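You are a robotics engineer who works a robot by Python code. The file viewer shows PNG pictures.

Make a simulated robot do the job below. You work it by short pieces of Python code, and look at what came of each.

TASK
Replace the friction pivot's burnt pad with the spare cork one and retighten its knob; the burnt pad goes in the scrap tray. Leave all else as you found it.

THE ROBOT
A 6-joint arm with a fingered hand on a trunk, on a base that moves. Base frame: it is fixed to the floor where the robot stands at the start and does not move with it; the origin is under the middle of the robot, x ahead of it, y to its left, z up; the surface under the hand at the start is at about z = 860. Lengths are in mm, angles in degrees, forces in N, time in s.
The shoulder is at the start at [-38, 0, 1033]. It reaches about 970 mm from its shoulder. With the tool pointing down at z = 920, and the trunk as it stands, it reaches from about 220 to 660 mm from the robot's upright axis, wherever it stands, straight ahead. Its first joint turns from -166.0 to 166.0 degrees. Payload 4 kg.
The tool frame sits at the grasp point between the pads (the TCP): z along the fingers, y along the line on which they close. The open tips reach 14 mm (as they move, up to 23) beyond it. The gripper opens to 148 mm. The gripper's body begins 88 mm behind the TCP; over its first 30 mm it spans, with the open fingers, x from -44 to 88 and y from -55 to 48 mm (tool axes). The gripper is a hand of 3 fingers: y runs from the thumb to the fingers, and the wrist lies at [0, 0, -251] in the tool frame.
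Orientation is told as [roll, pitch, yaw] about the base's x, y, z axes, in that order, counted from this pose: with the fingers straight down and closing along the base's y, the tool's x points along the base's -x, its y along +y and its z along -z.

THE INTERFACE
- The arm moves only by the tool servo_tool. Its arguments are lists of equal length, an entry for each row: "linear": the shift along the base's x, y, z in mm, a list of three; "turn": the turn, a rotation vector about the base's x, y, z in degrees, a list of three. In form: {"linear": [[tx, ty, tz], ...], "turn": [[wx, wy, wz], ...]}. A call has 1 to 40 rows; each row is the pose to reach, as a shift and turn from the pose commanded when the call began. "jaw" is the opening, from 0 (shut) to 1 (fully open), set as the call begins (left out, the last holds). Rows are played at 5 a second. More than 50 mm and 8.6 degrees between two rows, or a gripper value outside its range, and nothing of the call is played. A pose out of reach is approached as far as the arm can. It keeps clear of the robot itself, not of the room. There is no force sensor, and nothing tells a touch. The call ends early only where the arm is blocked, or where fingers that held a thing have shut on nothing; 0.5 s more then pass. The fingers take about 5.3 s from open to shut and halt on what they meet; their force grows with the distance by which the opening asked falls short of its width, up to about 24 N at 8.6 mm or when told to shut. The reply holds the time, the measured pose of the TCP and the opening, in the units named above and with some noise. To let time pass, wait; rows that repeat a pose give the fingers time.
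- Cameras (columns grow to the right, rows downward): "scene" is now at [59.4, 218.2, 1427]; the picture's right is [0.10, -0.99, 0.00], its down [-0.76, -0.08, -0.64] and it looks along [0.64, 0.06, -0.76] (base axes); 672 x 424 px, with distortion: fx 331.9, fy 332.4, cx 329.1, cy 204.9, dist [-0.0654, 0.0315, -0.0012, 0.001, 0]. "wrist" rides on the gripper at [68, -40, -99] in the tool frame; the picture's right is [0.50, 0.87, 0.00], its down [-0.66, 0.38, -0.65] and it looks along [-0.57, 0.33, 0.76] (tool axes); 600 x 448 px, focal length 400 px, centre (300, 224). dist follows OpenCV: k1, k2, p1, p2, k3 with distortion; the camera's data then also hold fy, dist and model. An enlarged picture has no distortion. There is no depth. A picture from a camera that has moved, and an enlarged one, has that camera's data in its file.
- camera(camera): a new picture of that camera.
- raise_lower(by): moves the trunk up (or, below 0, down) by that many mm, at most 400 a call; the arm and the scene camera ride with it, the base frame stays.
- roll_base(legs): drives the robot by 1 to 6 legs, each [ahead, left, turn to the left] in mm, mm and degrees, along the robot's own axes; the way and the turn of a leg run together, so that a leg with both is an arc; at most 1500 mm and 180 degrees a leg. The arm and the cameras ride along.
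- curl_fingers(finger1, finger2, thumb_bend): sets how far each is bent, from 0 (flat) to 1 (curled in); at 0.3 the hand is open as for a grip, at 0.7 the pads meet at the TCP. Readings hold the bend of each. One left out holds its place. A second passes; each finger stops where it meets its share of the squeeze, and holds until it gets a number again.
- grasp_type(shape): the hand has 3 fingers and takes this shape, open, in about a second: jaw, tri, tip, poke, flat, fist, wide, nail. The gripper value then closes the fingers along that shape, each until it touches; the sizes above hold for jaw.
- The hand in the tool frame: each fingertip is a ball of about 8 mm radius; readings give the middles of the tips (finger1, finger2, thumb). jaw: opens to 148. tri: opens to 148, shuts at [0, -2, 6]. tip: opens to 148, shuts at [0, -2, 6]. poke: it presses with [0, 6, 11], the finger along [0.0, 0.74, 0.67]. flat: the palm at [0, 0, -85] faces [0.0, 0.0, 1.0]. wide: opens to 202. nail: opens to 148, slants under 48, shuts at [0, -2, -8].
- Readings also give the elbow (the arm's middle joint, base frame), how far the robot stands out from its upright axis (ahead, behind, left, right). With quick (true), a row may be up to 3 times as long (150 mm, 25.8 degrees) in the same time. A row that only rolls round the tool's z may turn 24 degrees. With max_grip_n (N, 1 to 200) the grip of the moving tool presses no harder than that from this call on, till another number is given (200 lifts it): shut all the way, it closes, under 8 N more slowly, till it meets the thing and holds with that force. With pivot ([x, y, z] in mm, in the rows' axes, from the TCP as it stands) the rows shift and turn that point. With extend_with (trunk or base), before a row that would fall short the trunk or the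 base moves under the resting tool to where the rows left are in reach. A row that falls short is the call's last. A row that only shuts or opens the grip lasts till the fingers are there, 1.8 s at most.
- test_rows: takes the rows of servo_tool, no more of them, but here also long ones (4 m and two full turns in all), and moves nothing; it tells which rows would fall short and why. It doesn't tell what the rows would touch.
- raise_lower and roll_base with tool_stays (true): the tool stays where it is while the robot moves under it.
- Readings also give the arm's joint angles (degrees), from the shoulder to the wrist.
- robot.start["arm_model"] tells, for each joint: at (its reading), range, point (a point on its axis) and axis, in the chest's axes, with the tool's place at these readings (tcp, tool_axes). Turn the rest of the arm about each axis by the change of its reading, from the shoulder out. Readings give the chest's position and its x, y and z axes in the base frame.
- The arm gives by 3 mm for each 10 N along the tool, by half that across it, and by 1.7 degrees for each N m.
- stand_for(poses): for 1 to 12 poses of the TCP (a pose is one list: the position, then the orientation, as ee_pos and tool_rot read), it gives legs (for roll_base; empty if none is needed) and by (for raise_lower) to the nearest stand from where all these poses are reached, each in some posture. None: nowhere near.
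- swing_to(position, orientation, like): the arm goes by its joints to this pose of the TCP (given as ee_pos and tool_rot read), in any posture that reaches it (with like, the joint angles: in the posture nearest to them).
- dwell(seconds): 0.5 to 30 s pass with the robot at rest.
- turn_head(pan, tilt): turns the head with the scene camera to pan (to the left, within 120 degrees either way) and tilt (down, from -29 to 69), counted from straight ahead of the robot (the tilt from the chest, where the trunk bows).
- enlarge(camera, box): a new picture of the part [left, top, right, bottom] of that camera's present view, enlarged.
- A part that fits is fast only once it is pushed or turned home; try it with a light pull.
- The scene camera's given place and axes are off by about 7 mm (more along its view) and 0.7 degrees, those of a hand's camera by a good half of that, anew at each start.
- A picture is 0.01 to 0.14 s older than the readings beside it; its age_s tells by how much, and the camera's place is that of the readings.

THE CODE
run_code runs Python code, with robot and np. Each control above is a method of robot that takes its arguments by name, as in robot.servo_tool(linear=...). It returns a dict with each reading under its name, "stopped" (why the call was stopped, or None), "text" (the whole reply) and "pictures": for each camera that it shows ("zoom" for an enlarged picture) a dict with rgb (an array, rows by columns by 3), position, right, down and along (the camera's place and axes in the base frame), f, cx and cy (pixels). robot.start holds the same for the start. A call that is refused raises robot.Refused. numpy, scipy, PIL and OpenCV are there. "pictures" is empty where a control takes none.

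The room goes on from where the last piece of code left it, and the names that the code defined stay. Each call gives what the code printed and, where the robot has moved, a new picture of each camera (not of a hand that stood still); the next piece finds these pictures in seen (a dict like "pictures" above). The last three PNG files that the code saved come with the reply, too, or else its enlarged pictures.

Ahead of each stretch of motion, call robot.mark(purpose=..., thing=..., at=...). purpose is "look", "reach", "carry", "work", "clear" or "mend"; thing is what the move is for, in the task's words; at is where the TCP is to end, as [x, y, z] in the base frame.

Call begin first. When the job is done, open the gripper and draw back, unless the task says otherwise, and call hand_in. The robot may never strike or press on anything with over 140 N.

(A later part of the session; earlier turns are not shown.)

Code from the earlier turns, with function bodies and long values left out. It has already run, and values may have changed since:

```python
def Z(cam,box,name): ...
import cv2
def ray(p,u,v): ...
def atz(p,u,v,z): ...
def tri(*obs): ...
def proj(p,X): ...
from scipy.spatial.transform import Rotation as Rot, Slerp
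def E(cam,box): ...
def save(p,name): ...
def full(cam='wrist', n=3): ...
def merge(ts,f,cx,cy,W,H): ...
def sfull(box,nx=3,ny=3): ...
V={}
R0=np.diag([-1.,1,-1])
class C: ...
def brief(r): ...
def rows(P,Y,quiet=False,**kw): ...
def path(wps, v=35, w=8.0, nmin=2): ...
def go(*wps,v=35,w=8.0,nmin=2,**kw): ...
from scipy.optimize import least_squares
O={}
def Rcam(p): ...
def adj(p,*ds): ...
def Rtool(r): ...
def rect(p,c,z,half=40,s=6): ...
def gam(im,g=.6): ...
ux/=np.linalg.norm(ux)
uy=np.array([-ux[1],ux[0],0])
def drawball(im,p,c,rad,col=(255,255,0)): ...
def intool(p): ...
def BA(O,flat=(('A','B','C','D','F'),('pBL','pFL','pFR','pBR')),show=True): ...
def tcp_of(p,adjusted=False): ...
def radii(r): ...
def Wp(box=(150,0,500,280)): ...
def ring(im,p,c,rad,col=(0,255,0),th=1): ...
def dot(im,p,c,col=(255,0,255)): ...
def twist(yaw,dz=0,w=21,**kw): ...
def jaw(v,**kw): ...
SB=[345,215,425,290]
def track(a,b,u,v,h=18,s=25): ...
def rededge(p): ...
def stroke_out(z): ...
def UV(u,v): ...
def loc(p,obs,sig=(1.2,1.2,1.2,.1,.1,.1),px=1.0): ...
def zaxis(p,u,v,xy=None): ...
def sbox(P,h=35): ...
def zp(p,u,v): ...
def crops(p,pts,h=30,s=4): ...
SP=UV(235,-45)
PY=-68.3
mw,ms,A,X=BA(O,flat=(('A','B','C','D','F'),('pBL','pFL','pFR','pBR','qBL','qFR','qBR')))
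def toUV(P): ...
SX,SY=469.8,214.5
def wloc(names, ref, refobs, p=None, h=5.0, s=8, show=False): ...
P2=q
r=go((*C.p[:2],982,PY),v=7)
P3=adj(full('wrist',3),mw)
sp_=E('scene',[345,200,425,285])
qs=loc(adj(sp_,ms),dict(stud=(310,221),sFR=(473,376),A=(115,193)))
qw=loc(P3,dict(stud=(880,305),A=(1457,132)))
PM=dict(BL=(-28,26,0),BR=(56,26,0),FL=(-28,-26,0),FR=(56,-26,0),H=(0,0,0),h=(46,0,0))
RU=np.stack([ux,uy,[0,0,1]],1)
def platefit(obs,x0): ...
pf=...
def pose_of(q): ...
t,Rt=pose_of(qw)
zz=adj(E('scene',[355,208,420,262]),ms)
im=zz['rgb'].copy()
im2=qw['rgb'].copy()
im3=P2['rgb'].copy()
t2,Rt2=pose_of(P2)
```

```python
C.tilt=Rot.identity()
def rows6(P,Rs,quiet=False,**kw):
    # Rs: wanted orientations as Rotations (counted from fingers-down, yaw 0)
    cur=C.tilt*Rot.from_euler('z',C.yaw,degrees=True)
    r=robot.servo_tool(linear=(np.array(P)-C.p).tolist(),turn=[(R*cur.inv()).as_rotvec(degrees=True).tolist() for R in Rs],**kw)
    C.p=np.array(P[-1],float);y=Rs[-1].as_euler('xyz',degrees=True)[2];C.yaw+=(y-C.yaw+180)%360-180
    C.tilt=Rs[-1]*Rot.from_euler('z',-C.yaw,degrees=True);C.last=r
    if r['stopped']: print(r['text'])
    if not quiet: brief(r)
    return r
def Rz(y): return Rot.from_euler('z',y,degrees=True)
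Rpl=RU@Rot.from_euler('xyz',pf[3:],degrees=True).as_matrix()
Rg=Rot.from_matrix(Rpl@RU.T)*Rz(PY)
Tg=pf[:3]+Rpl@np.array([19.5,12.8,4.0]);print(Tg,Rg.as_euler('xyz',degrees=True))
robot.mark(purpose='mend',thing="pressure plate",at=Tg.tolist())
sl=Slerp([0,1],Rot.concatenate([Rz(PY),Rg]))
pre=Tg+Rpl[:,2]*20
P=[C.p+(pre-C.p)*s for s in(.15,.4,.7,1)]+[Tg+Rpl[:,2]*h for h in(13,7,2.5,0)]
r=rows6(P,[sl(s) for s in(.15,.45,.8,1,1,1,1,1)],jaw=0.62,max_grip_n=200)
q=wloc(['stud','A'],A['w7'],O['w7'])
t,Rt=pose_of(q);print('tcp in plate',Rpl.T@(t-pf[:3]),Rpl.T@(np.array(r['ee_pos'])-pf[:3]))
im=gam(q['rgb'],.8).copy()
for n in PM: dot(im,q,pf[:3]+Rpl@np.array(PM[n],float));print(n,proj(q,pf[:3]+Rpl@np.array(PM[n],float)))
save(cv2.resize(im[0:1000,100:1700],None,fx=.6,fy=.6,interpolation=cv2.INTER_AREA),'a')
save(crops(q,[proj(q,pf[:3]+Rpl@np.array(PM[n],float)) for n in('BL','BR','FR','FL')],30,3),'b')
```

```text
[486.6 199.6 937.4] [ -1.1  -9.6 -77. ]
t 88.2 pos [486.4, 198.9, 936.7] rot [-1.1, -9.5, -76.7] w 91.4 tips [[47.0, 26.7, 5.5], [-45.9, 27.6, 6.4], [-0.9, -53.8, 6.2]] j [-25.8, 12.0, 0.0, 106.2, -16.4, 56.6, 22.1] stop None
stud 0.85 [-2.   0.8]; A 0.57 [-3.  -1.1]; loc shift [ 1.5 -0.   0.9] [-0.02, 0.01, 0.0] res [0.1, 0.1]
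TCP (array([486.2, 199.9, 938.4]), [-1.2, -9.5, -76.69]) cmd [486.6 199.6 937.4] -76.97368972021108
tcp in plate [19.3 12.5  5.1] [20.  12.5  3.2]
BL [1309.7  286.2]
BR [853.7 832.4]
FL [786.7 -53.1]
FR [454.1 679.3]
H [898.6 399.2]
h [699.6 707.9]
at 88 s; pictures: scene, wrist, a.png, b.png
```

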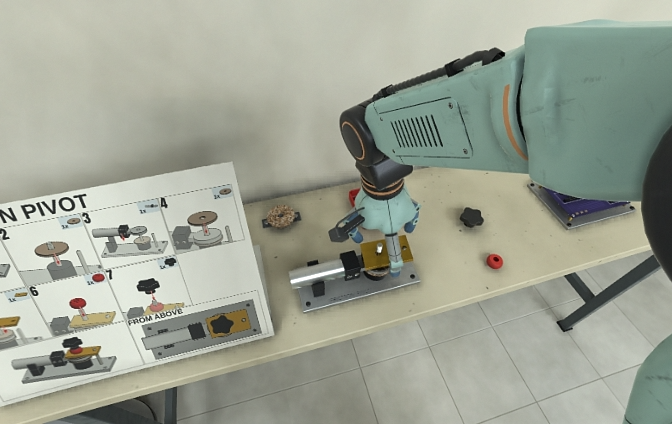

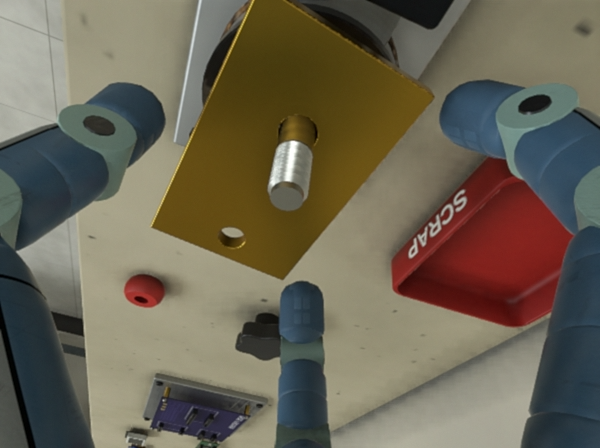

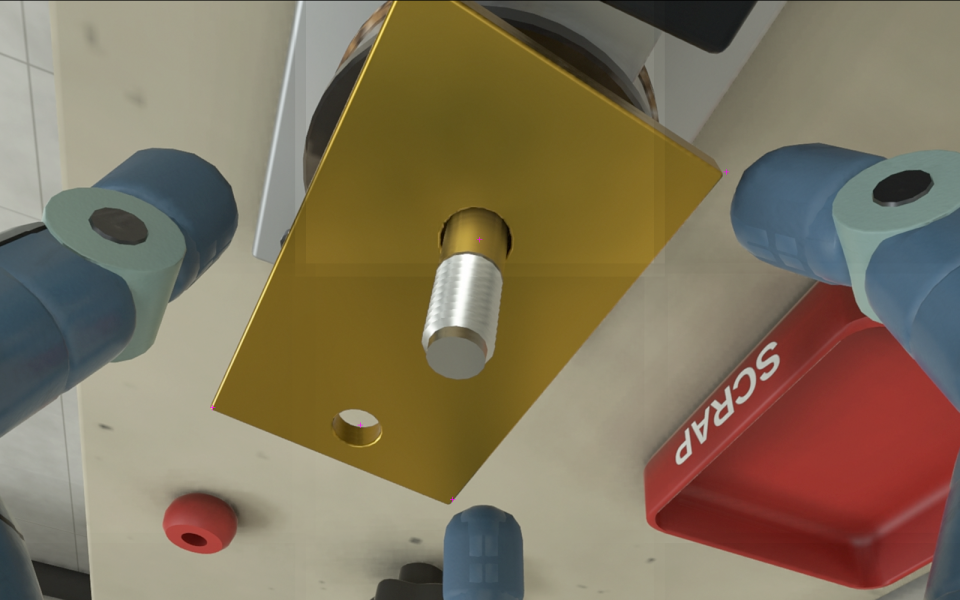

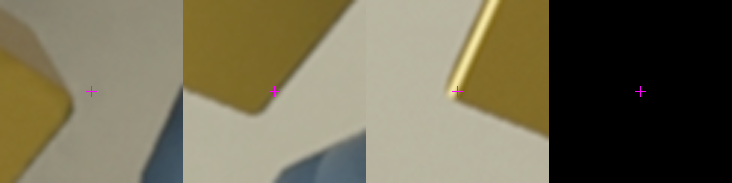

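```python
RPT=np.diag([-1.,1,-1])  # plate axes in the tool frame
def plate_in_tool(p,o,sig=1.5):
    c=intool(p)
    def res(x):
        R=RPT@Rot.from_euler('xyz',x[3:],degrees=True).as_matrix()
        return np.r_[np.concatenate([proj(c,x[:3]+R@np.array(PM[n],float))-np.array(uv) for n,uv in o.items()]),x[3:5]/sig]
    s=least_squares(res,np.r_[19,-13,5,0,0,0.]);print('plate in tool',s.x,'res',s.fun);return s.x
a=plate_in_tool(P2,dict(BL=(1282,292),BR=(847,830),FR=(457,683)))
b=plate_in_tool(q,dict(BL=(1304.5,291),BR=(848,841),FR=(450.5,681.5)))
```

```text
plate in tool [ 16.7 -11.8   8.8  -0.5  -1.5  -0.4] res [-0.1  0.2  0.7 -0.  -0.4 -0.2 -0.3 -1. ]
plate in tool [ 18.8 -12.1   5.9   0.9  -1.5  -0.9] res [-0.1  0.2  0.5 -0.1 -0.3 -0.1  0.6 -1. ]
at 88 s; pictures: none, as the robot has not moved
```

```python
r=rows6([C.p-1.0*Rpl[:,2]],[Rg],quiet=True)
r=robot.curl_fingers(finger1=0.58,finger2=0.58,thumb_bend=0.52);C.last=r;brief(r);print(r['bend'],radii(r))
q=wloc(['stud'],A['w7'],O['w7'])
def goldmask(p):
    im=p['rgb'].astype(float);R_,G_,B_=im[...,0],im[...,1],im[...,2]
    return ((B_<0.55*G_)&(G_>0.55*R_)&(G_<0.95*R_)&(R_>35)).astype(np.uint8)
def show(q,name='a',g=.8): save(cv2.resize(gam(q['rgb'],g)[0:1000,300:1500],None,fx=.6,fy=.6,interpolation=cv2.INTER_AREA),name)
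show(q)
save(crops(q,[(1304,291),(848,841),(450,681)],40,2),'b')
```

```text
t 89.9 pos [486.5, 198.7, 936.3] rot [-1.0, -9.4, -76.8] w 53.7 tips [[27.1, 17.8, 6.4], [-24.7, 17.4, 6.3], [-0.4, -45.1, 5.5]] j [-25.8, 12.1, 0.0, 106.3, -16.4, 56.3, 22.2] stop None
[0.57, 0.58, 0.5] [32.4, 30.2, 45.1]
stud 0.84 [-0.1  0. ]; loc shift [0.1 0.  0.1] [-0.0, 0.0, 0.0] res [0.0, 0.0]
TCP (array([487.9, 199.7, 935.9]), [-1.13, -9.28, -76.76]) cmd [486.6 199.4 936.4] -76.97368972021106
at 90 s; pictures: scene, wrist, a.png, b.png
```

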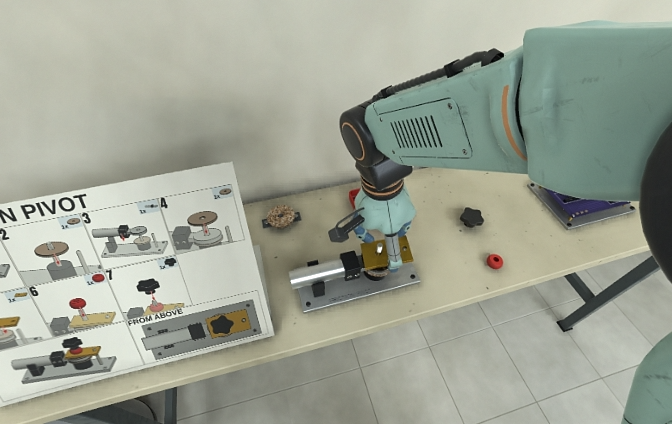

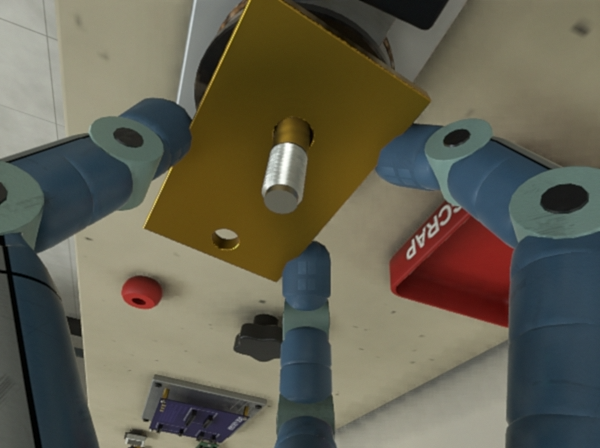

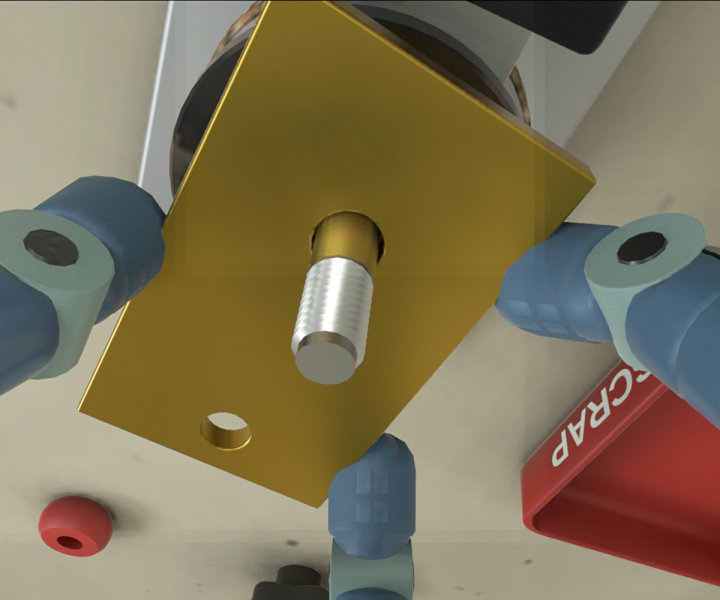

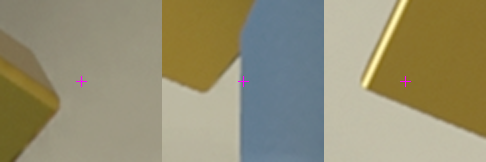

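```python
b=plate_in_tool(q,dict(BL=(1294,302),BR=(830,847.5),FR=(428.5,684)))
ht=b[:3]+[0,0,3]
H0=C.p+Rg.as_matrix()@R0@ht;print('hole by cmd',H0)
yl=C.yaw
sl=Slerp([0,1],Rot.concatenate([Rg,Rz(yl)]))
H1=np.array([(H0[0]+SX)/2,(H0[1]+SY)/2,H0[2]+10])
ss=[.08,.22,.4,.6,.78,.92,1]
Rs=[sl(s) for s in ss];P=[H0+(H1-H0)*s-R.as_matrix()@R0@ht for s,R in zip(ss,Rs)]
robot.mark(purpose='carry',thing="pressure plate",at=[*P[-1][:2],980])
r=rows6(P,Rs);C.tilt=Rot.identity()
q=wloc(['stud','A'],A['w7'],O['w7'])
show(q);save(crops(q,[(1294,302),(830,847.5),(428.5,684)],40,2),'b')
```

```text
plate in tool [ 18.2 -13.4   4.5   0.7  -1.4  -1.7] res [-0.1  0.1  0.4 -0.1 -0.3 -0.1  0.5 -0.9]
hole by cmd [469.6 212.7 926.3]
t 91.9 pos [486.1, 197.9, 945.0] rot [0.0, -0.2, -76.9] w 54.7 tips [[30.5, 19.1, 6.9], [-32.4, 19.9, 6.0], [0.0, -43.7, 6.4]] j [-20.5, 9.4, 0.0, 107.8, -4.8, 53.0, 10.2] stop None
stud 0.96 [-1.4  0.8]; A 0.84 [-1.6  0. ]; loc shift [ 0.9 -0.3  1. ] [-0.01, 0.01, -0.01] res [0.0, 0.1, 0.0, -0.1]
TCP (array([487.1, 198.5, 943.5]), [-0.07, 0.0, -76.93]) cmd [486.9 198.9 943.8] -76.97368972021106
at 92 s; pictures: scene, wrist, a.png, b.png
```

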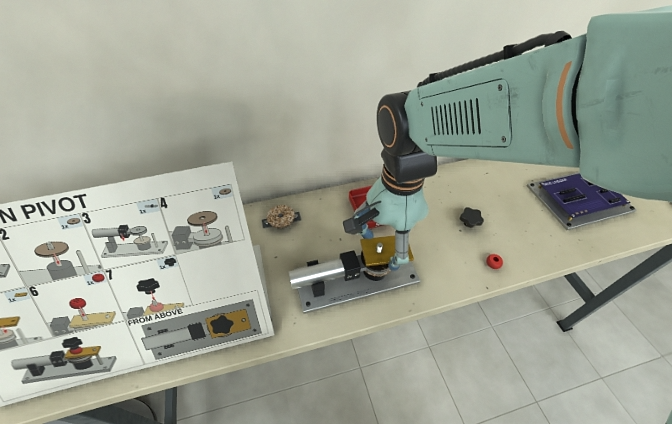

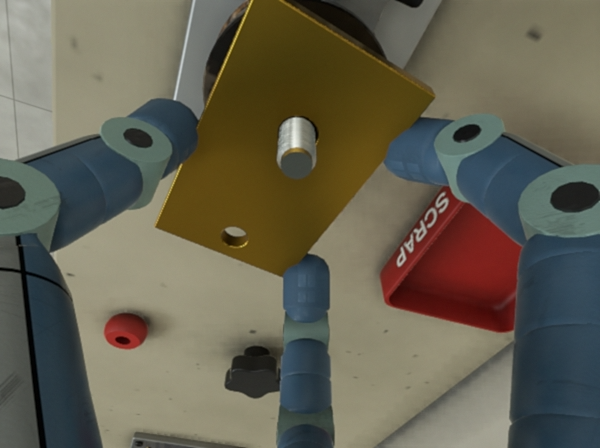

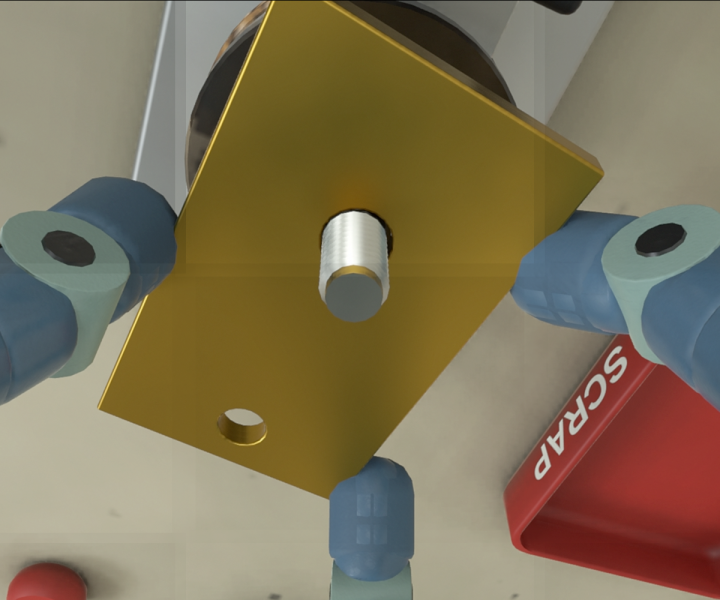

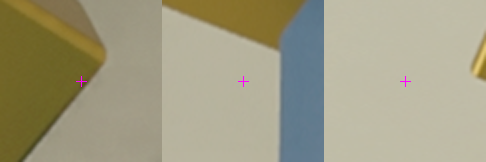

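```python
b=plate_in_tool(q,dict(BL=(1307,290),FR=(463,681),h=(704,711)));print(r['text'])
t,Rt=pose_of(q);print('hole',t+Rt@b[:3])
save(E('scene',[352,222,422,278]),'a')
```

```text
plate in tool [ 18.7 -12.2   5.5   1.4   0.2   0.5] res [-0.   0.1 -0.3  0.1  0.4 -0.2  1.   0.1]
t: 91.9
ee_pos: [486.1, 197.9, 945.0]
tool_rot: [0.0, -0.2, -76.9]
gripper_width: 54.7
shape: fingers
bend: [0.55, 0.54, 0.53]
fingertips: [[30.5, 19.1, 6.9], [-32.4, 19.9, 6.0], [0.0, -43.7, 6.4]]
joint angles: [-20.5, 9.4, 0.0, 107.8, -4.8, 53.0, 10.2]
elbow: [207.9, 82.6, 1373.4]
joints allow a turn about the tool's z of: [160.0, -180.0]
trunk travel left (down, up): [-183.0, 134.0]
robot x, y, heading: [91.4, 49.3, 0.2]
stands out: [453.0, 312.0, 333.0, 260.0]
chest position: [25.0, 49.8, 1037.6]
chest axes: [[0.9828, 0.0023, -0.1847], [-0.0024, 1.0, 0.0001], [0.1847, 0.0004, 0.9828]]
head pan, tilt: [5.7, 49.9]
hole [471.1 214.  938. ]
at 92 s; pictures: a.png
```

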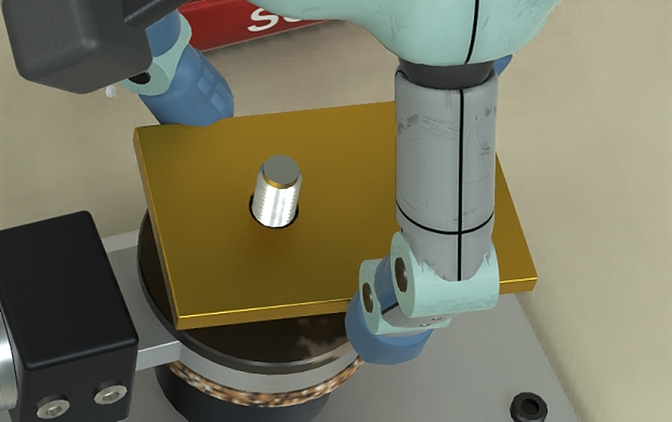

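```python
qa=q
xy=C.p[:2]+[-0.9,0.3]
r=go((*xy,C.p[2]+2,C.yaw),(*xy,975,C.yaw),v=4.5);print(r['bend'])
q=wloc(['A'],A['w7'],O['w7'])
print([track(qa,q,*uv) for uv in((1307,290),(463,681),(704,711))])
show(q)
```

```text
t 93.8 pos [486.1, 198.5, 973.7] rot [0.0, -0.2, -76.9] w 53.7 tips [[28.2, 18.5, 7.4], [-32.3, 19.5, 8.0], [0.1, -44.4, 4.8]] j [-20.9, 7.2, 0.0, 105.5, -4.6, 57.4, 10.2] stop None
[0.56, 0.54, 0.5]
A 0.84 [-1.2  0. ]; loc shift [ 0.8 -0.1  0.4] [-0.02, 0.01, 0.02] res [0.1, 0.1]
TCP (array([487. , 199.9, 972.9]), [0.04, -0.07, -76.99]) cmd [486.  199.2 975. ] -76.97368972021106
[(-9.9, -2.2, 0.99), (-11.8, -0.4, 0.99), (-11.8, -10.0, 1.0)]
at 94 s; pictures: scene, wrist, a.png
```

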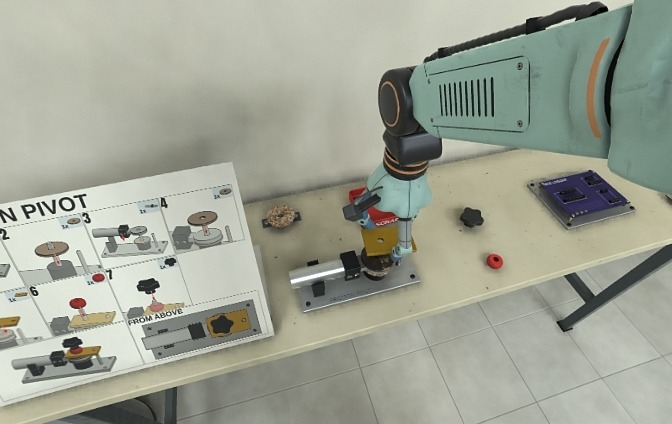

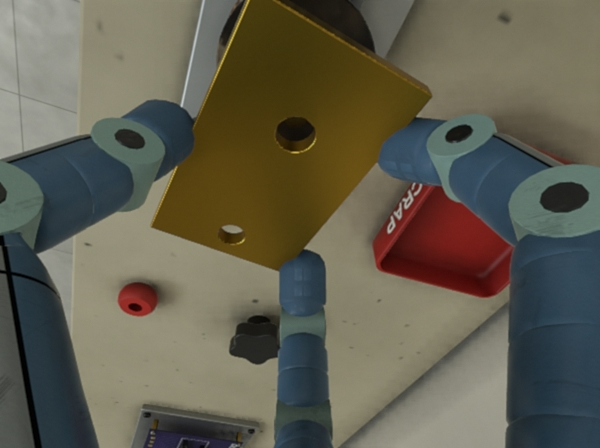

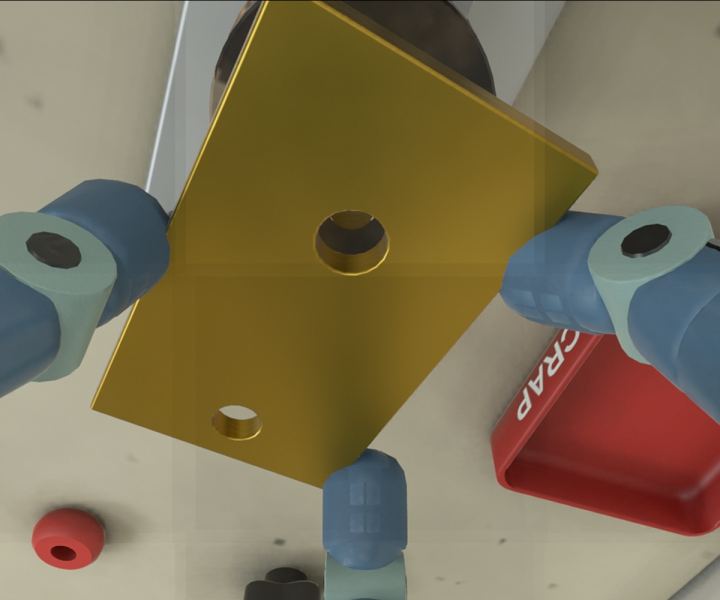

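```python
def edgefit(p,x0,segs,sig=3,show_=None):
    # fit the plate's top outline (edges and hole rims) in the tool frame
    c=intool(p);im=p['rgb'].astype(np.float32)
    g=cv2.GaussianBlur((im[...,0]-im[...,2])/(im.sum(2)+30),(0,0),.8)
    x=np.array(x0,float)
    for it,W in enumerate((14,6)):
        R=RPT@Rot.from_euler('xyz',x[3:],degrees=True).as_matrix();M=[];U=[];N=[]
        for a,b_ in segs:
            for s in np.linspace(0,1,10):
                m=np.array(a,float)*(1-s)+np.array(b_,float)*s
                u=proj(c,x[:3]+R@m);d=proj(c,x[:3]+R@(m+1e-2*(np.array(b_)-np.array(a))))-u;d/=np.linalg.norm(d);n=np.array([-d[1],d[0]])
                if n@(u-proj(c,x[:3]+R@np.array([14,0,0.])))<0:n=-n
                k=np.arange(-W,W+.1,.25);pr=cv2.remap(g,(u[0]+k*n[0]).astype(np.float32)[None],(u[1]+k*n[1]).astype(np.float32)[None],cv2.INTER_LINEAR)[0]
                gr=pr[:-4]-pr[4:];i=gr.argmax()
                if gr[i]>.03: M.append(m);U.append(u+k[i+2]*n);N.append(n)
        M,U,N=map(np.array,(M,U,N))
        def res(x):
            R=RPT@Rot.from_euler('xyz',x[3:],degrees=True).as_matrix()
            return np.r_[((proj(c,x[:3]+M@R.T)-U)*N).sum(1),x[3:5]/sig]
        s=least_squares(res,x,loss='soft_l1',f_scale=.5);x=s.x
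    print('plate in tool',x,'rms',round(float(np.sqrt(np.mean(s.fun**2))),2),len(M));return x
b=plate_in_tool(q,dict(BL=(1297,288),FR=(452,680.6),h=(695,704),H=(886,403)),sig=4)
save(crops(q,[(1297,288),(452,680.6),(695,704),(886,403)],70,2),'a')
Pup=q
print('spring',atz(q,405,921,876.4),SP)
```

```text
plate in tool [ 18.4 -13.2   4.8  -1.3   1.8   0.4] res [-0.2 -0.4 -0.4 -0.6  0.4  0.4  0.2  0.6 -0.3  0.4]
spring [512.7 -18.1 876.4] [515.  -20.7]
at 94 s; pictures: a.png
```

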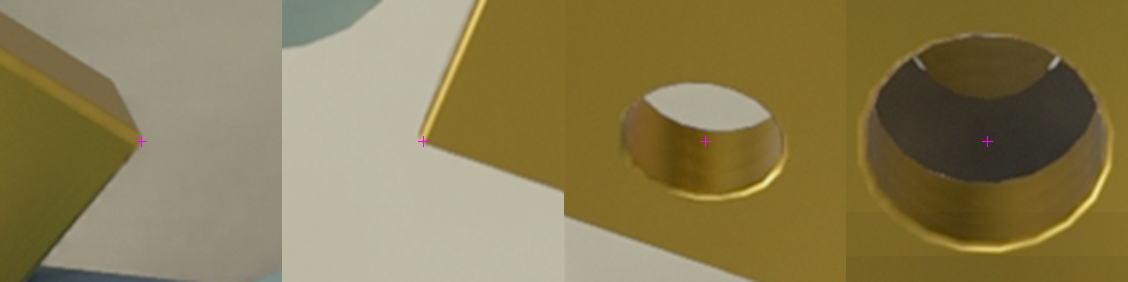

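```python
PP=np.array([514,-19.])+4.4*ux[:2]+13.2*uy[:2]
robot.mark(purpose='carry',thing="pressure plate",at=[*PP,887])
r=go((*UV(60,8),980,-75),(*UV(130,-10),975,-72),(*PP,925,PY),(*PP,900,PY),v=25);print(r['bend'])
q=adj(full('wrist',3),mw)
print([track(Pup,q,*uv) for uv in((1297,288),(452,681),(695,704),(886,450))])
show(q);save(E('scene',sbox([514,-19,885],30)),'b')
```

```text
t 96.7 pos [526.3, -20.1, 900.4] rot [-0.2, 0.1, -68.4] w 53.4 tips [[29.0, 17.4, 6.9], [-32.2, 18.1, 8.3], [-0.2, -44.8, 5.6]] j [9.0, 15.1, 0.0, 106.4, 2.2, 48.2, -31.6] stop None
[0.56, 0.54, 0.5]
[(-1.9, -2.0, 0.94), (-0.4, -1.6, 0.98), (-1.3, -1.7, 0.99), (-2.2, -1.7, 0.69)]
at 97 s; pictures: scene, wrist, a.png, b.png
```

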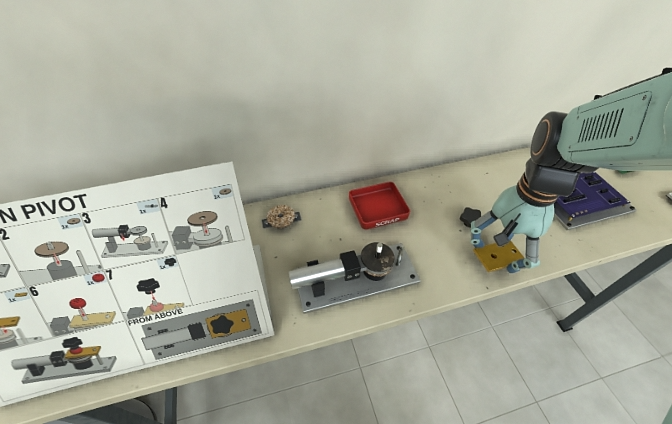

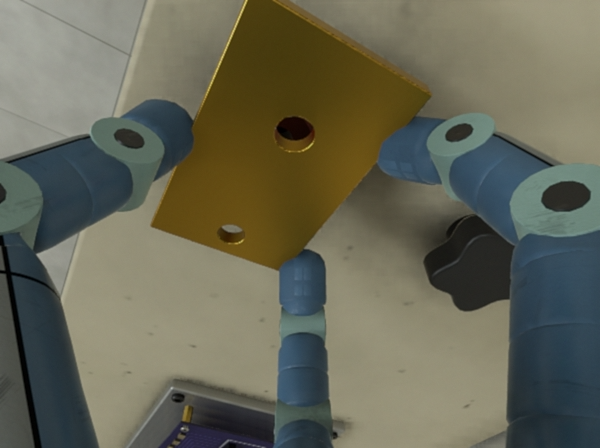

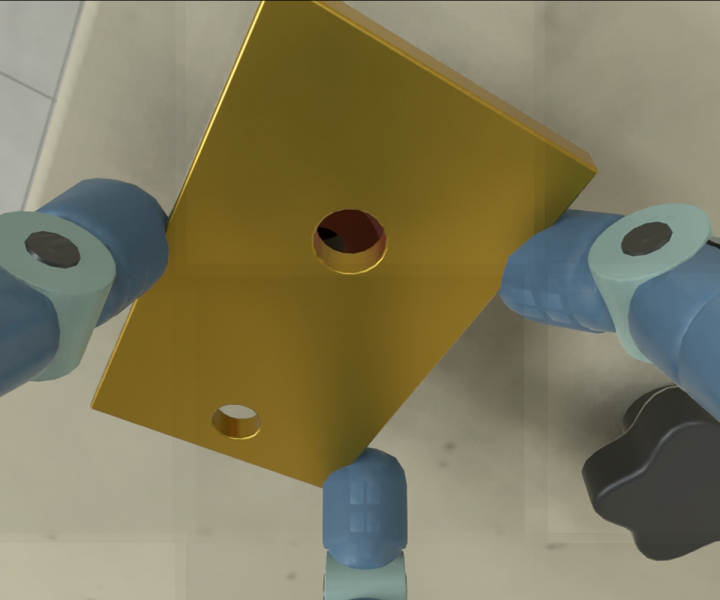

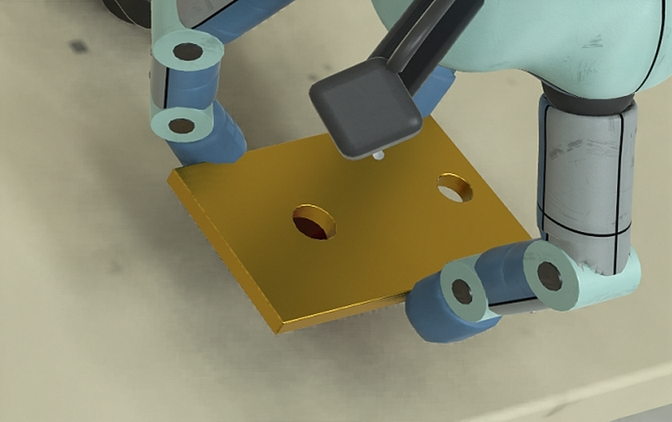

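```python
t,Rt=pose_of(q);com=t+Rt@np.array([4.4,-13.4,5.2]);print('com',com)
im=gam(q['rgb'],.5).copy()
for rr in(5.5,12): ring(im,q,(*com[:2],876.3),rr)
save(cv2.resize(im[300:520,740:1000],None,fx=2.5,fy=2.5),'a')
V['s4']=sfull([335,225,425,295],2,2);save(gam(V['s4']['rgb'][150:640,250:950],.7),'b')
```

```text
com [511.2 -19.7 895.4]
at 97 s; pictures: a.png, b.png
```

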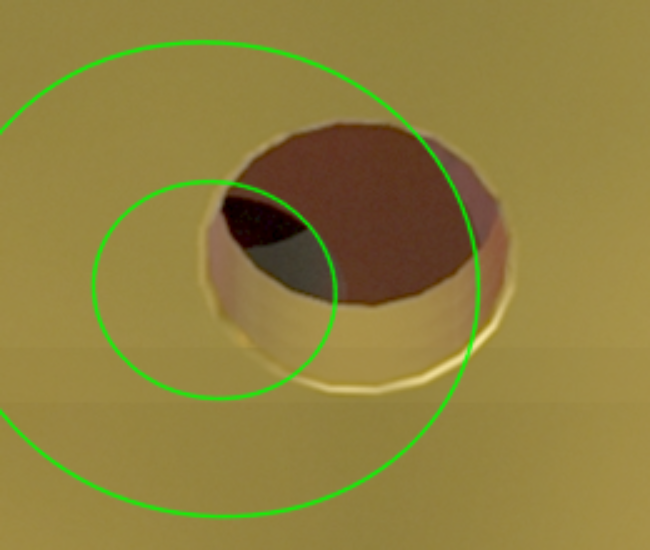

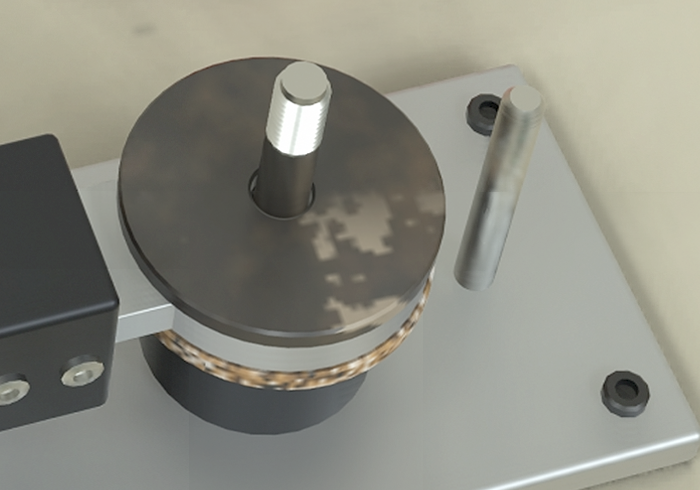

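```python
qa=q
r=go((*PP,886.3,PY),v=4);print(r['bend'])
q=adj(full('wrist',3),mw);print(tcp_of(q,True))
print([track(qa,q,*uv) for uv in((1295,286),(452,679),(694,702))])
P=atz(qa,1047,745,860.4);u=proj(q,P);print(u)
qq=dict(q);qq['rgb']=np.roll(q['rgb'],(-int(round(u[1]-745)),-int(round(u[0]-1047))),(0,1));print('spot vs predicted',track(qa,qq,1047,745,25),proj(q,P+[0,0,1])-u, tcp_of(qa,True))
Pdown=q;show(q)
```

```text
t 98.0 pos [528.6, -19.5, 887.3] rot [-0.2, 0.1, -68.4] w 53.4 tips [[29.0, 17.4, 6.9], [-32.2, 18.1, 8.3], [-0.2, -44.8, 5.6]] j [8.9, 16.5, 0.0, 106.7, 2.2, 46.5, -31.5] stop None
[0.56, 0.54, 0.5]
(array([526.8, -19. , 885.9]), [-0.17, 0.15, -68.58])
[(-0.5, 0.6, 0.92), (-0.6, 1.5, 0.99), (0.3, 1.8, 1.0)]
[1051.1  806.3]
spot vs predicted (-4.1, -3.9, 0.87) [0.6 4.9] (array([525.3, -18.9, 900.6]), [-0.26, 0.15, -68.51])
at 98 s; pictures: scene, wrist, a.png
```

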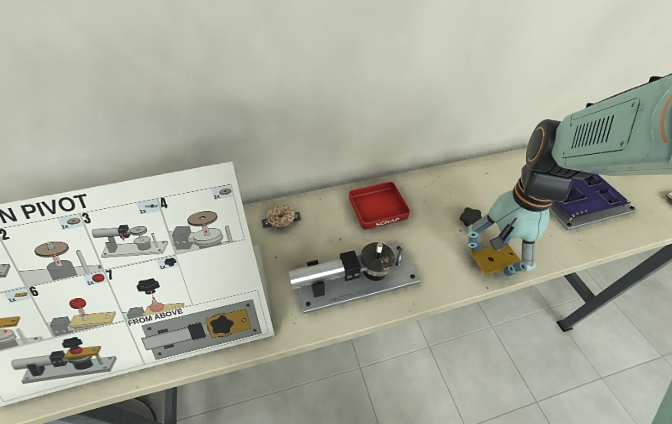

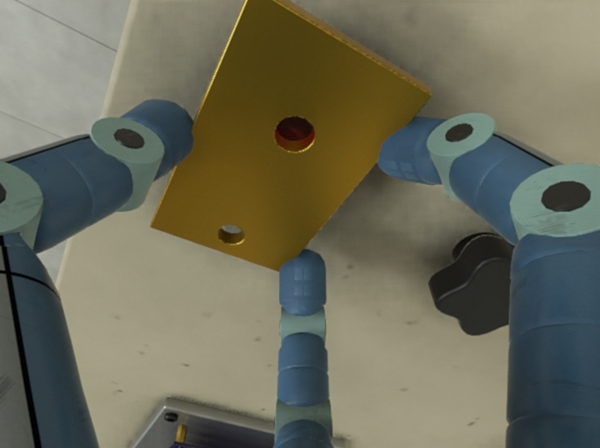

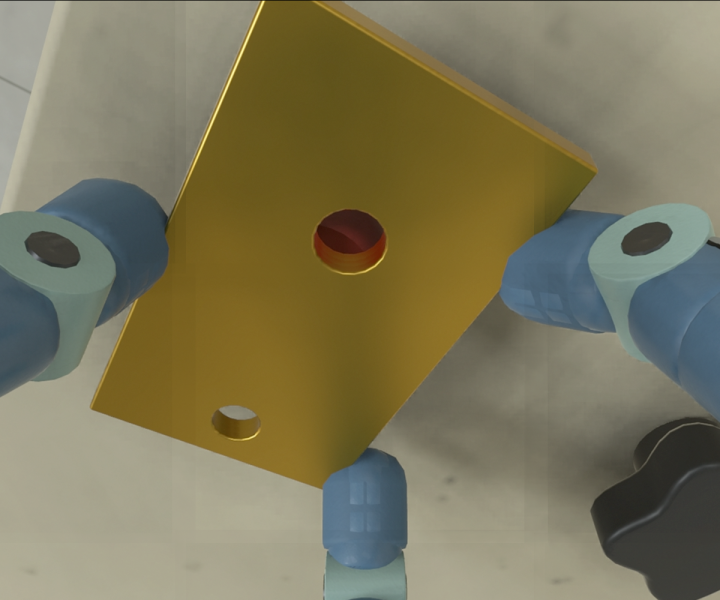

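```python
robot.mark(purpose='clear',thing="pressure plate",at=[*PP,925])
r=robot.curl_fingers(finger1=0.43,finger2=0.43,thumb_bend=0.455);C.last=r;brief(r)
Ppark=adj(full('wrist',3),mw);Ppark_cmd=C.p.copy()
print([track(Pdown,Ppark,*uv,s=40) for uv in((1295,286),(452,679),(694,702))])
show(Ppark)
q4=loc(adj(V['s4'],ms),dict(stud=(554,230),pin=(775,250),sFR=(877,539)))
im=gam(q4['rgb'],.7).copy()
for z,rr in((919.1,30),(915.1,30),(907,29),(903,30),(919.1,6)): ring(im,q4,(SX,SY,z),rr)
save(cv2.resize(np.hstack([gam(q4['rgb'],.7)[190:600,340:730],im[190:600,340:730]]),None,fx=1.5,fy=1.5,interpolation=cv2.INTER_CUBIC),'b')
```

```text
t 99.1 pos [526.5, -20.2, 886.4] rot [-0.2, 0.1, -68.4] w 82.4 tips [[50.6, 28.3, 7.4], [-49.5, 28.9, 5.5], [0.0, -54.2, 6.2]] j [8.9, 16.5, 0.0, 106.7, 2.2, 46.6, -31.5] stop None
[(-4.4, -24.4, 0.76), (-0.0, -1.5, 0.99), (0.8, 3.0, 1.0)]
loc shift [ 0.1 -0.2 -0.2] [0.03, -0.03, -0.0] res [0.4, 1.1, 0.2, -1.3, -0.7, 0.2]
at 99 s; pictures: scene, wrist, a.png, b.png
```

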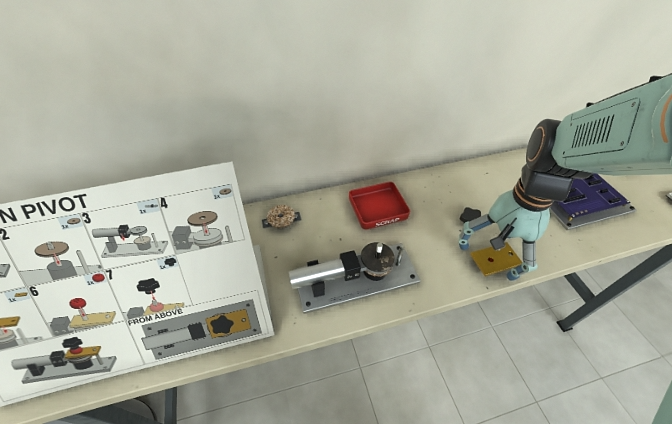

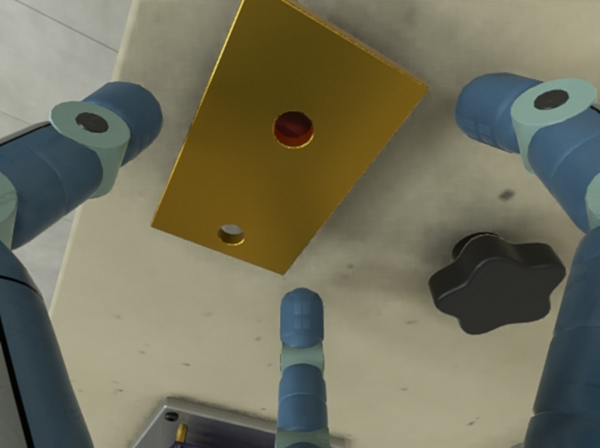

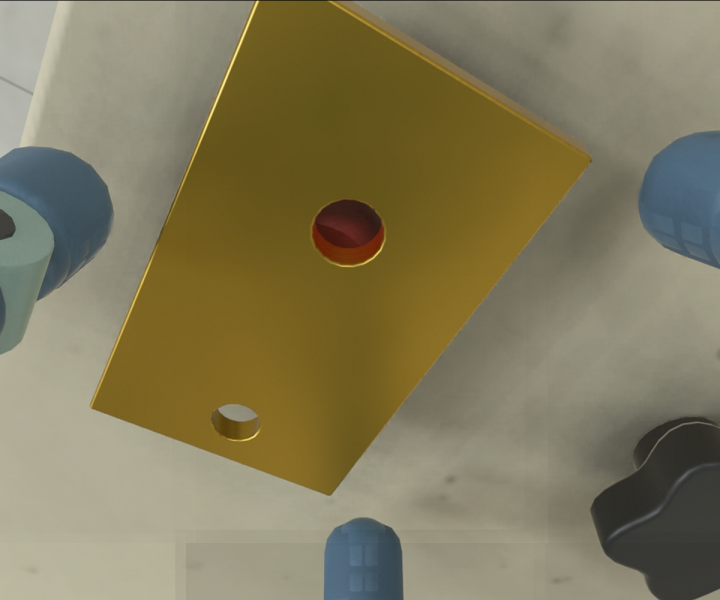

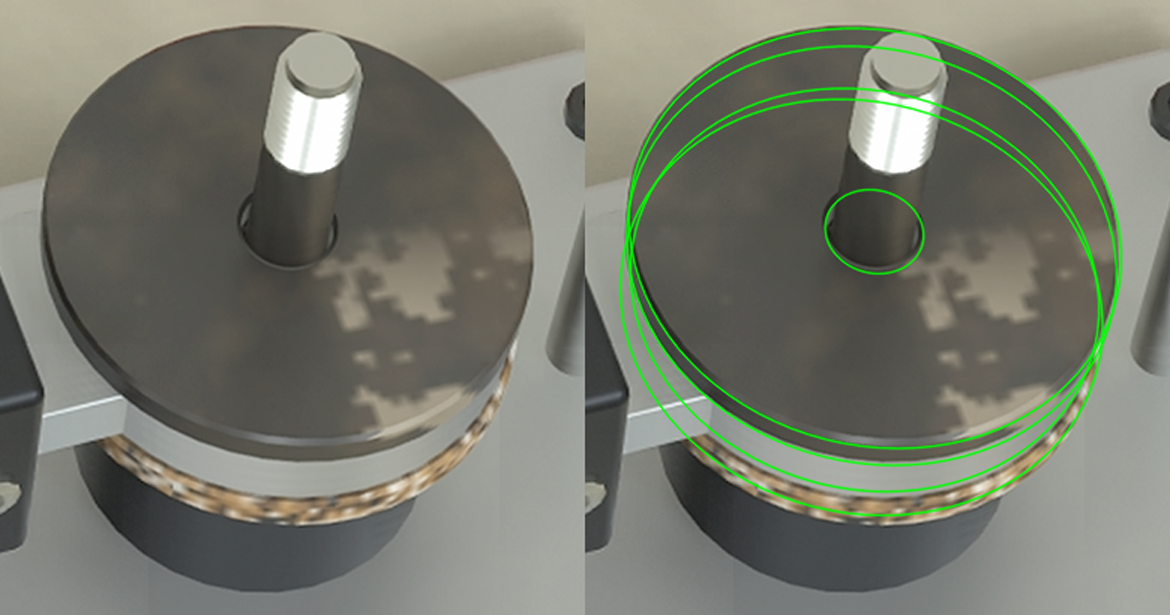

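```python
DY=-78.3
r=go((*PP,912,PY),v=15,quiet=True)
robot.mark(purpose='reach',thing="burnt pad",at=[SX,SY,923.5])
r=go((*UV(170,-25),975,-71),(*UV(40,-3),985,-77),(SX,SY,975,DY),(SX,SY,950,DY),v=32,jaw=0.47)
V['w8']=full('wrist',3)
q=wloc(['stud','pin','sFR'],A['w7'],O['w7'],p=V['w8'])
im=gam(q['rgb'],.7).copy();ring(im,q,(SX,SY,919.2),30,th=2)
t,Rt=pose_of(q)
for tp in r['fingertips']:
    c=t+Rt@np.array(tp);ring(im,q,(*c[:2],929),8,(255,255,0),2)
save(cv2.resize(im[0:1000,300:1500],None,fx=.6,fy=.6,interpolation=cv2.INTER_AREA),'a');save(E('scene',SB),'b')
```

```text
t 102.8 pos [467.7, 211.8, 949.8] rot [0.0, 0.1, -78.0] w 68.9 tips [[36.4, 22.1, 6.0], [-36.5, 21.0, 6.6], [0.0, -43.5, 6.3]] j [-23.1, 7.5, 0.0, 109.8, -5.1, 53.1, 14.0] stop None
stud 0.78 [-1.2  0.1]; pin 0.37 [-4.2  0. ]; sFR 0.95 [-1.1 -0.4]; loc shift [ 1.2 -0.2  0.2] [0.06, 0.05, 0.05] res [-0.2, 0.5, 0.4, -0.8]
TCP (array([469.2, 212.8, 950.7]), [0.04, 0.18, -77.98]) cmd [469.8 214.5 950. ] -78.3
at 103 s; pictures: scene, wrist, a.png, b.png
```

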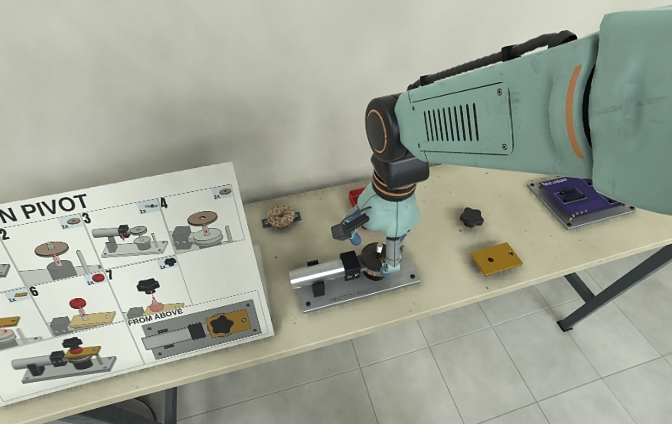

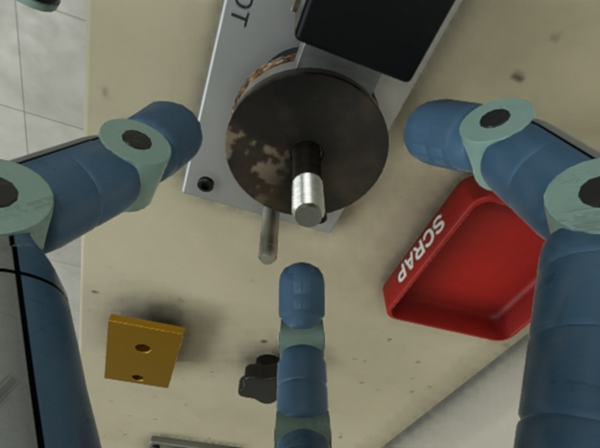

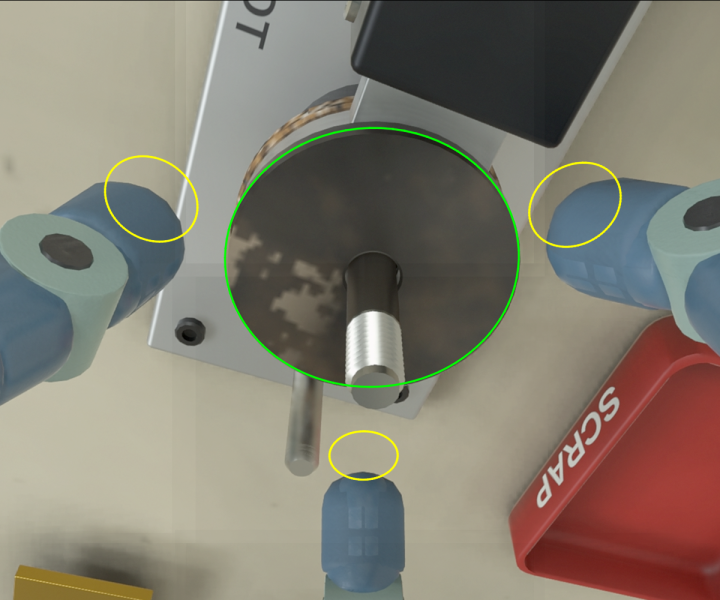

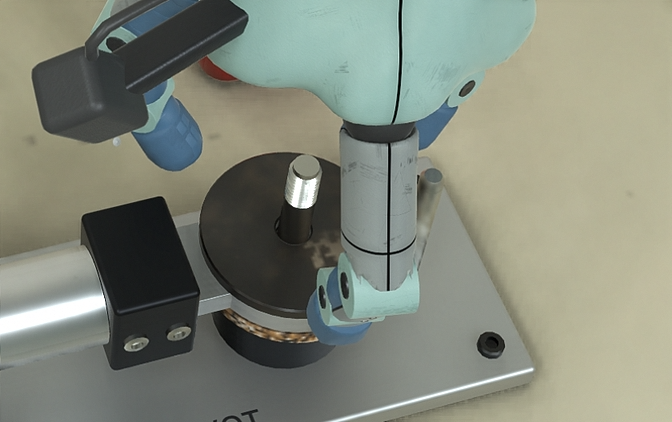

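```python
O['w8']=dict(stud=(926,645),pin=(803,776),sFR=(616,555),A=(1553,229))
save(crops(V['w8'],list(O['w8'].values()),50,2),'b')
r=go((SX+.5,SY+1.3,940,DY),(SX+.5,SY+1.3,923.0,DY),v=8)
V['w9']=full('wrist',3)
q=wloc(['stud','sFR','A'],A['w7'],O['w7'],p=V['w9'])
im=gam(q['rgb'],.7).copy();ring(im,q,(SX,SY,919.2),30,th=1)
save(cv2.resize(im[100:1100,300:1500],None,fx=.6,fy=.6,interpolation=cv2.INTER_AREA),'a')
pp=[proj(q,X[n]) for n in('stud','pin','sFR','A')];print(pp)
save(crops(q,pp,50,2),'c')
```

```text
t 104.0 pos [469.4, 214.6, 923.3] rot [0.0, 0.1, -78.0] w 68.9 tips [[36.4, 22.1, 6.0], [-36.5, 21.0, 6.6], [0.0, -43.5, 6.3]] j [-23.1, 9.9, 0.0, 111.4, -5.4, 49.1, 14.4] stop None
stud 0.71 [-1.1  0.4]; sFR 0.94 [-0.6 -0.4]; A 0.83 [-0.2 -0.4]; loc shift [ 0.9 -0.2  0.6] [0.21, 0.01, -0.13] res [0.1, 1.5, 0.9, -1.4, -0.9, -1.2]
TCP (array([470. , 214.3, 923.5]), [-0.19, 0.29, -77.88]) cmd [470.3 215.8 923. ] -78.3
[array([911.9, 858.8]), array([777.1, 938.5]), array([577.5, 657.9]), array([1620. ,  310.4])]
at 104 s; pictures: scene, wrist, b.png, a.png, c.png
```

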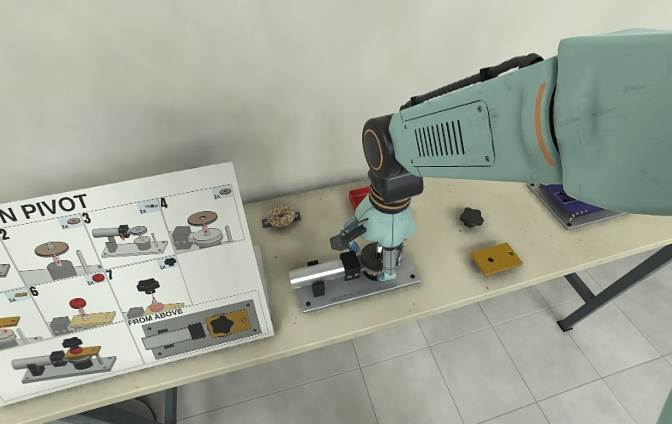

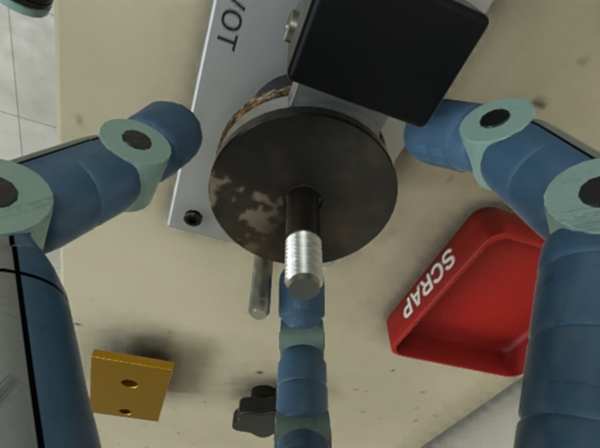

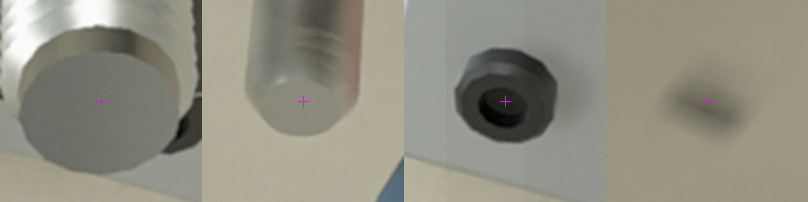

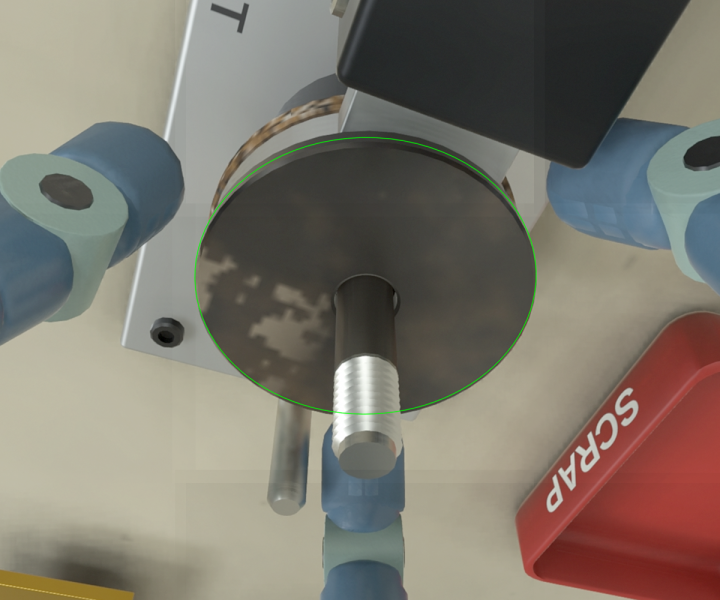

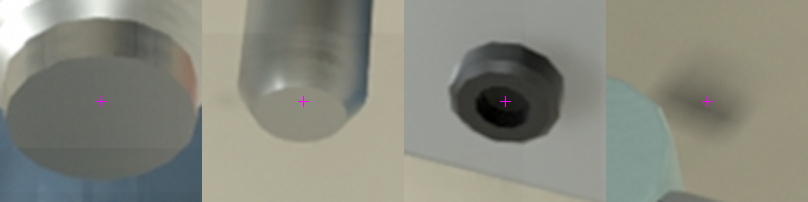

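```python
O['w8']=dict(stud=(925,650.5),pin=(803.5,779.5),sFR=(615,557),A=(1553,231))
O['w9']=dict(stud=(912,867),pin=(776.5,944.5),sFR=(576,661),A=(1620,312))
O['w7'].update(sFR=(473,370.5),A=(1495,170))
FL_=(('A','B','C','D','F'),('pBL','pFL','pFR','pBR','qBL','qFR','qBR'))
mw,ms,A,X=BA(O,flat=FL_)
print(tcp_of(A['w9'],True),tcp_of(A['w8'],True))
q=A['w9'];im=gam(q['rgb'],.5).copy()
zt=X['qBL'][2]-5.8;print(zt)
ring(im,q,(*X['stud'][:2],zt),29.3);ring(im,q,(*X['stud'][:2],zt-4),30,(255,0,255))
save(im[270:830,590:1230],'a')
```

```text
rms 0.4677551503267114 max 1.7353557884795805
mw [-1.11, 0.33, 1.31, -0.07, 0.13, 0.16] [0.32, 1.15, 1.32, 0.09, 0.12, 0.13]
ms [2.36, 3.87, -4.77, 0.71, -0.4, -0.08]
{'A': [540.6, 286.1, 860.3], 'B': [483.8, 410.5, 860.4], 'C': [648.5, 341.5, 860.4], 'D': [664.9, 104.9, 860.4], 'F': [457.9, 2.4, 860.4], 'pBL': [483.4, 249.6, 925.1], 'pBR': [514.2, 172.0, 925.3], 'pFL': [435.8, 230.8, 925.1], 'pFR': [466.6, 153.1, 925.0], 'pin': [486.7, 171.7, 931.8], 'qBL': [484.0, 249.9, 925.2], 'qBR': [514.8, 171.7, 925.2], 'qFR': [466.6, 153.1, 925.2], 'sFL': [388.3, 330.6, 872.9], 'sFR': [462.0, 144.0, 873.4], 'sheet': [469.9, 435.6, 1123.9], 'sp': [576.9, 418.2, 880.0], 'spL': [565.4, 449.1, 865.3], 'spR': [588.8, 387.6, 866.4], 'st': [509.0, 451.0, 860.8], 'stud': [469.5, 214.5, 956.0]}
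(array([469.5, 214.5, 923.1]), [-0.05, 0.17, -77.93]) (array([468.8, 212.8, 950.4]), [0.06, 0.07, -77.98])
919.3870486499703
at 104 s; pictures: a.png
```

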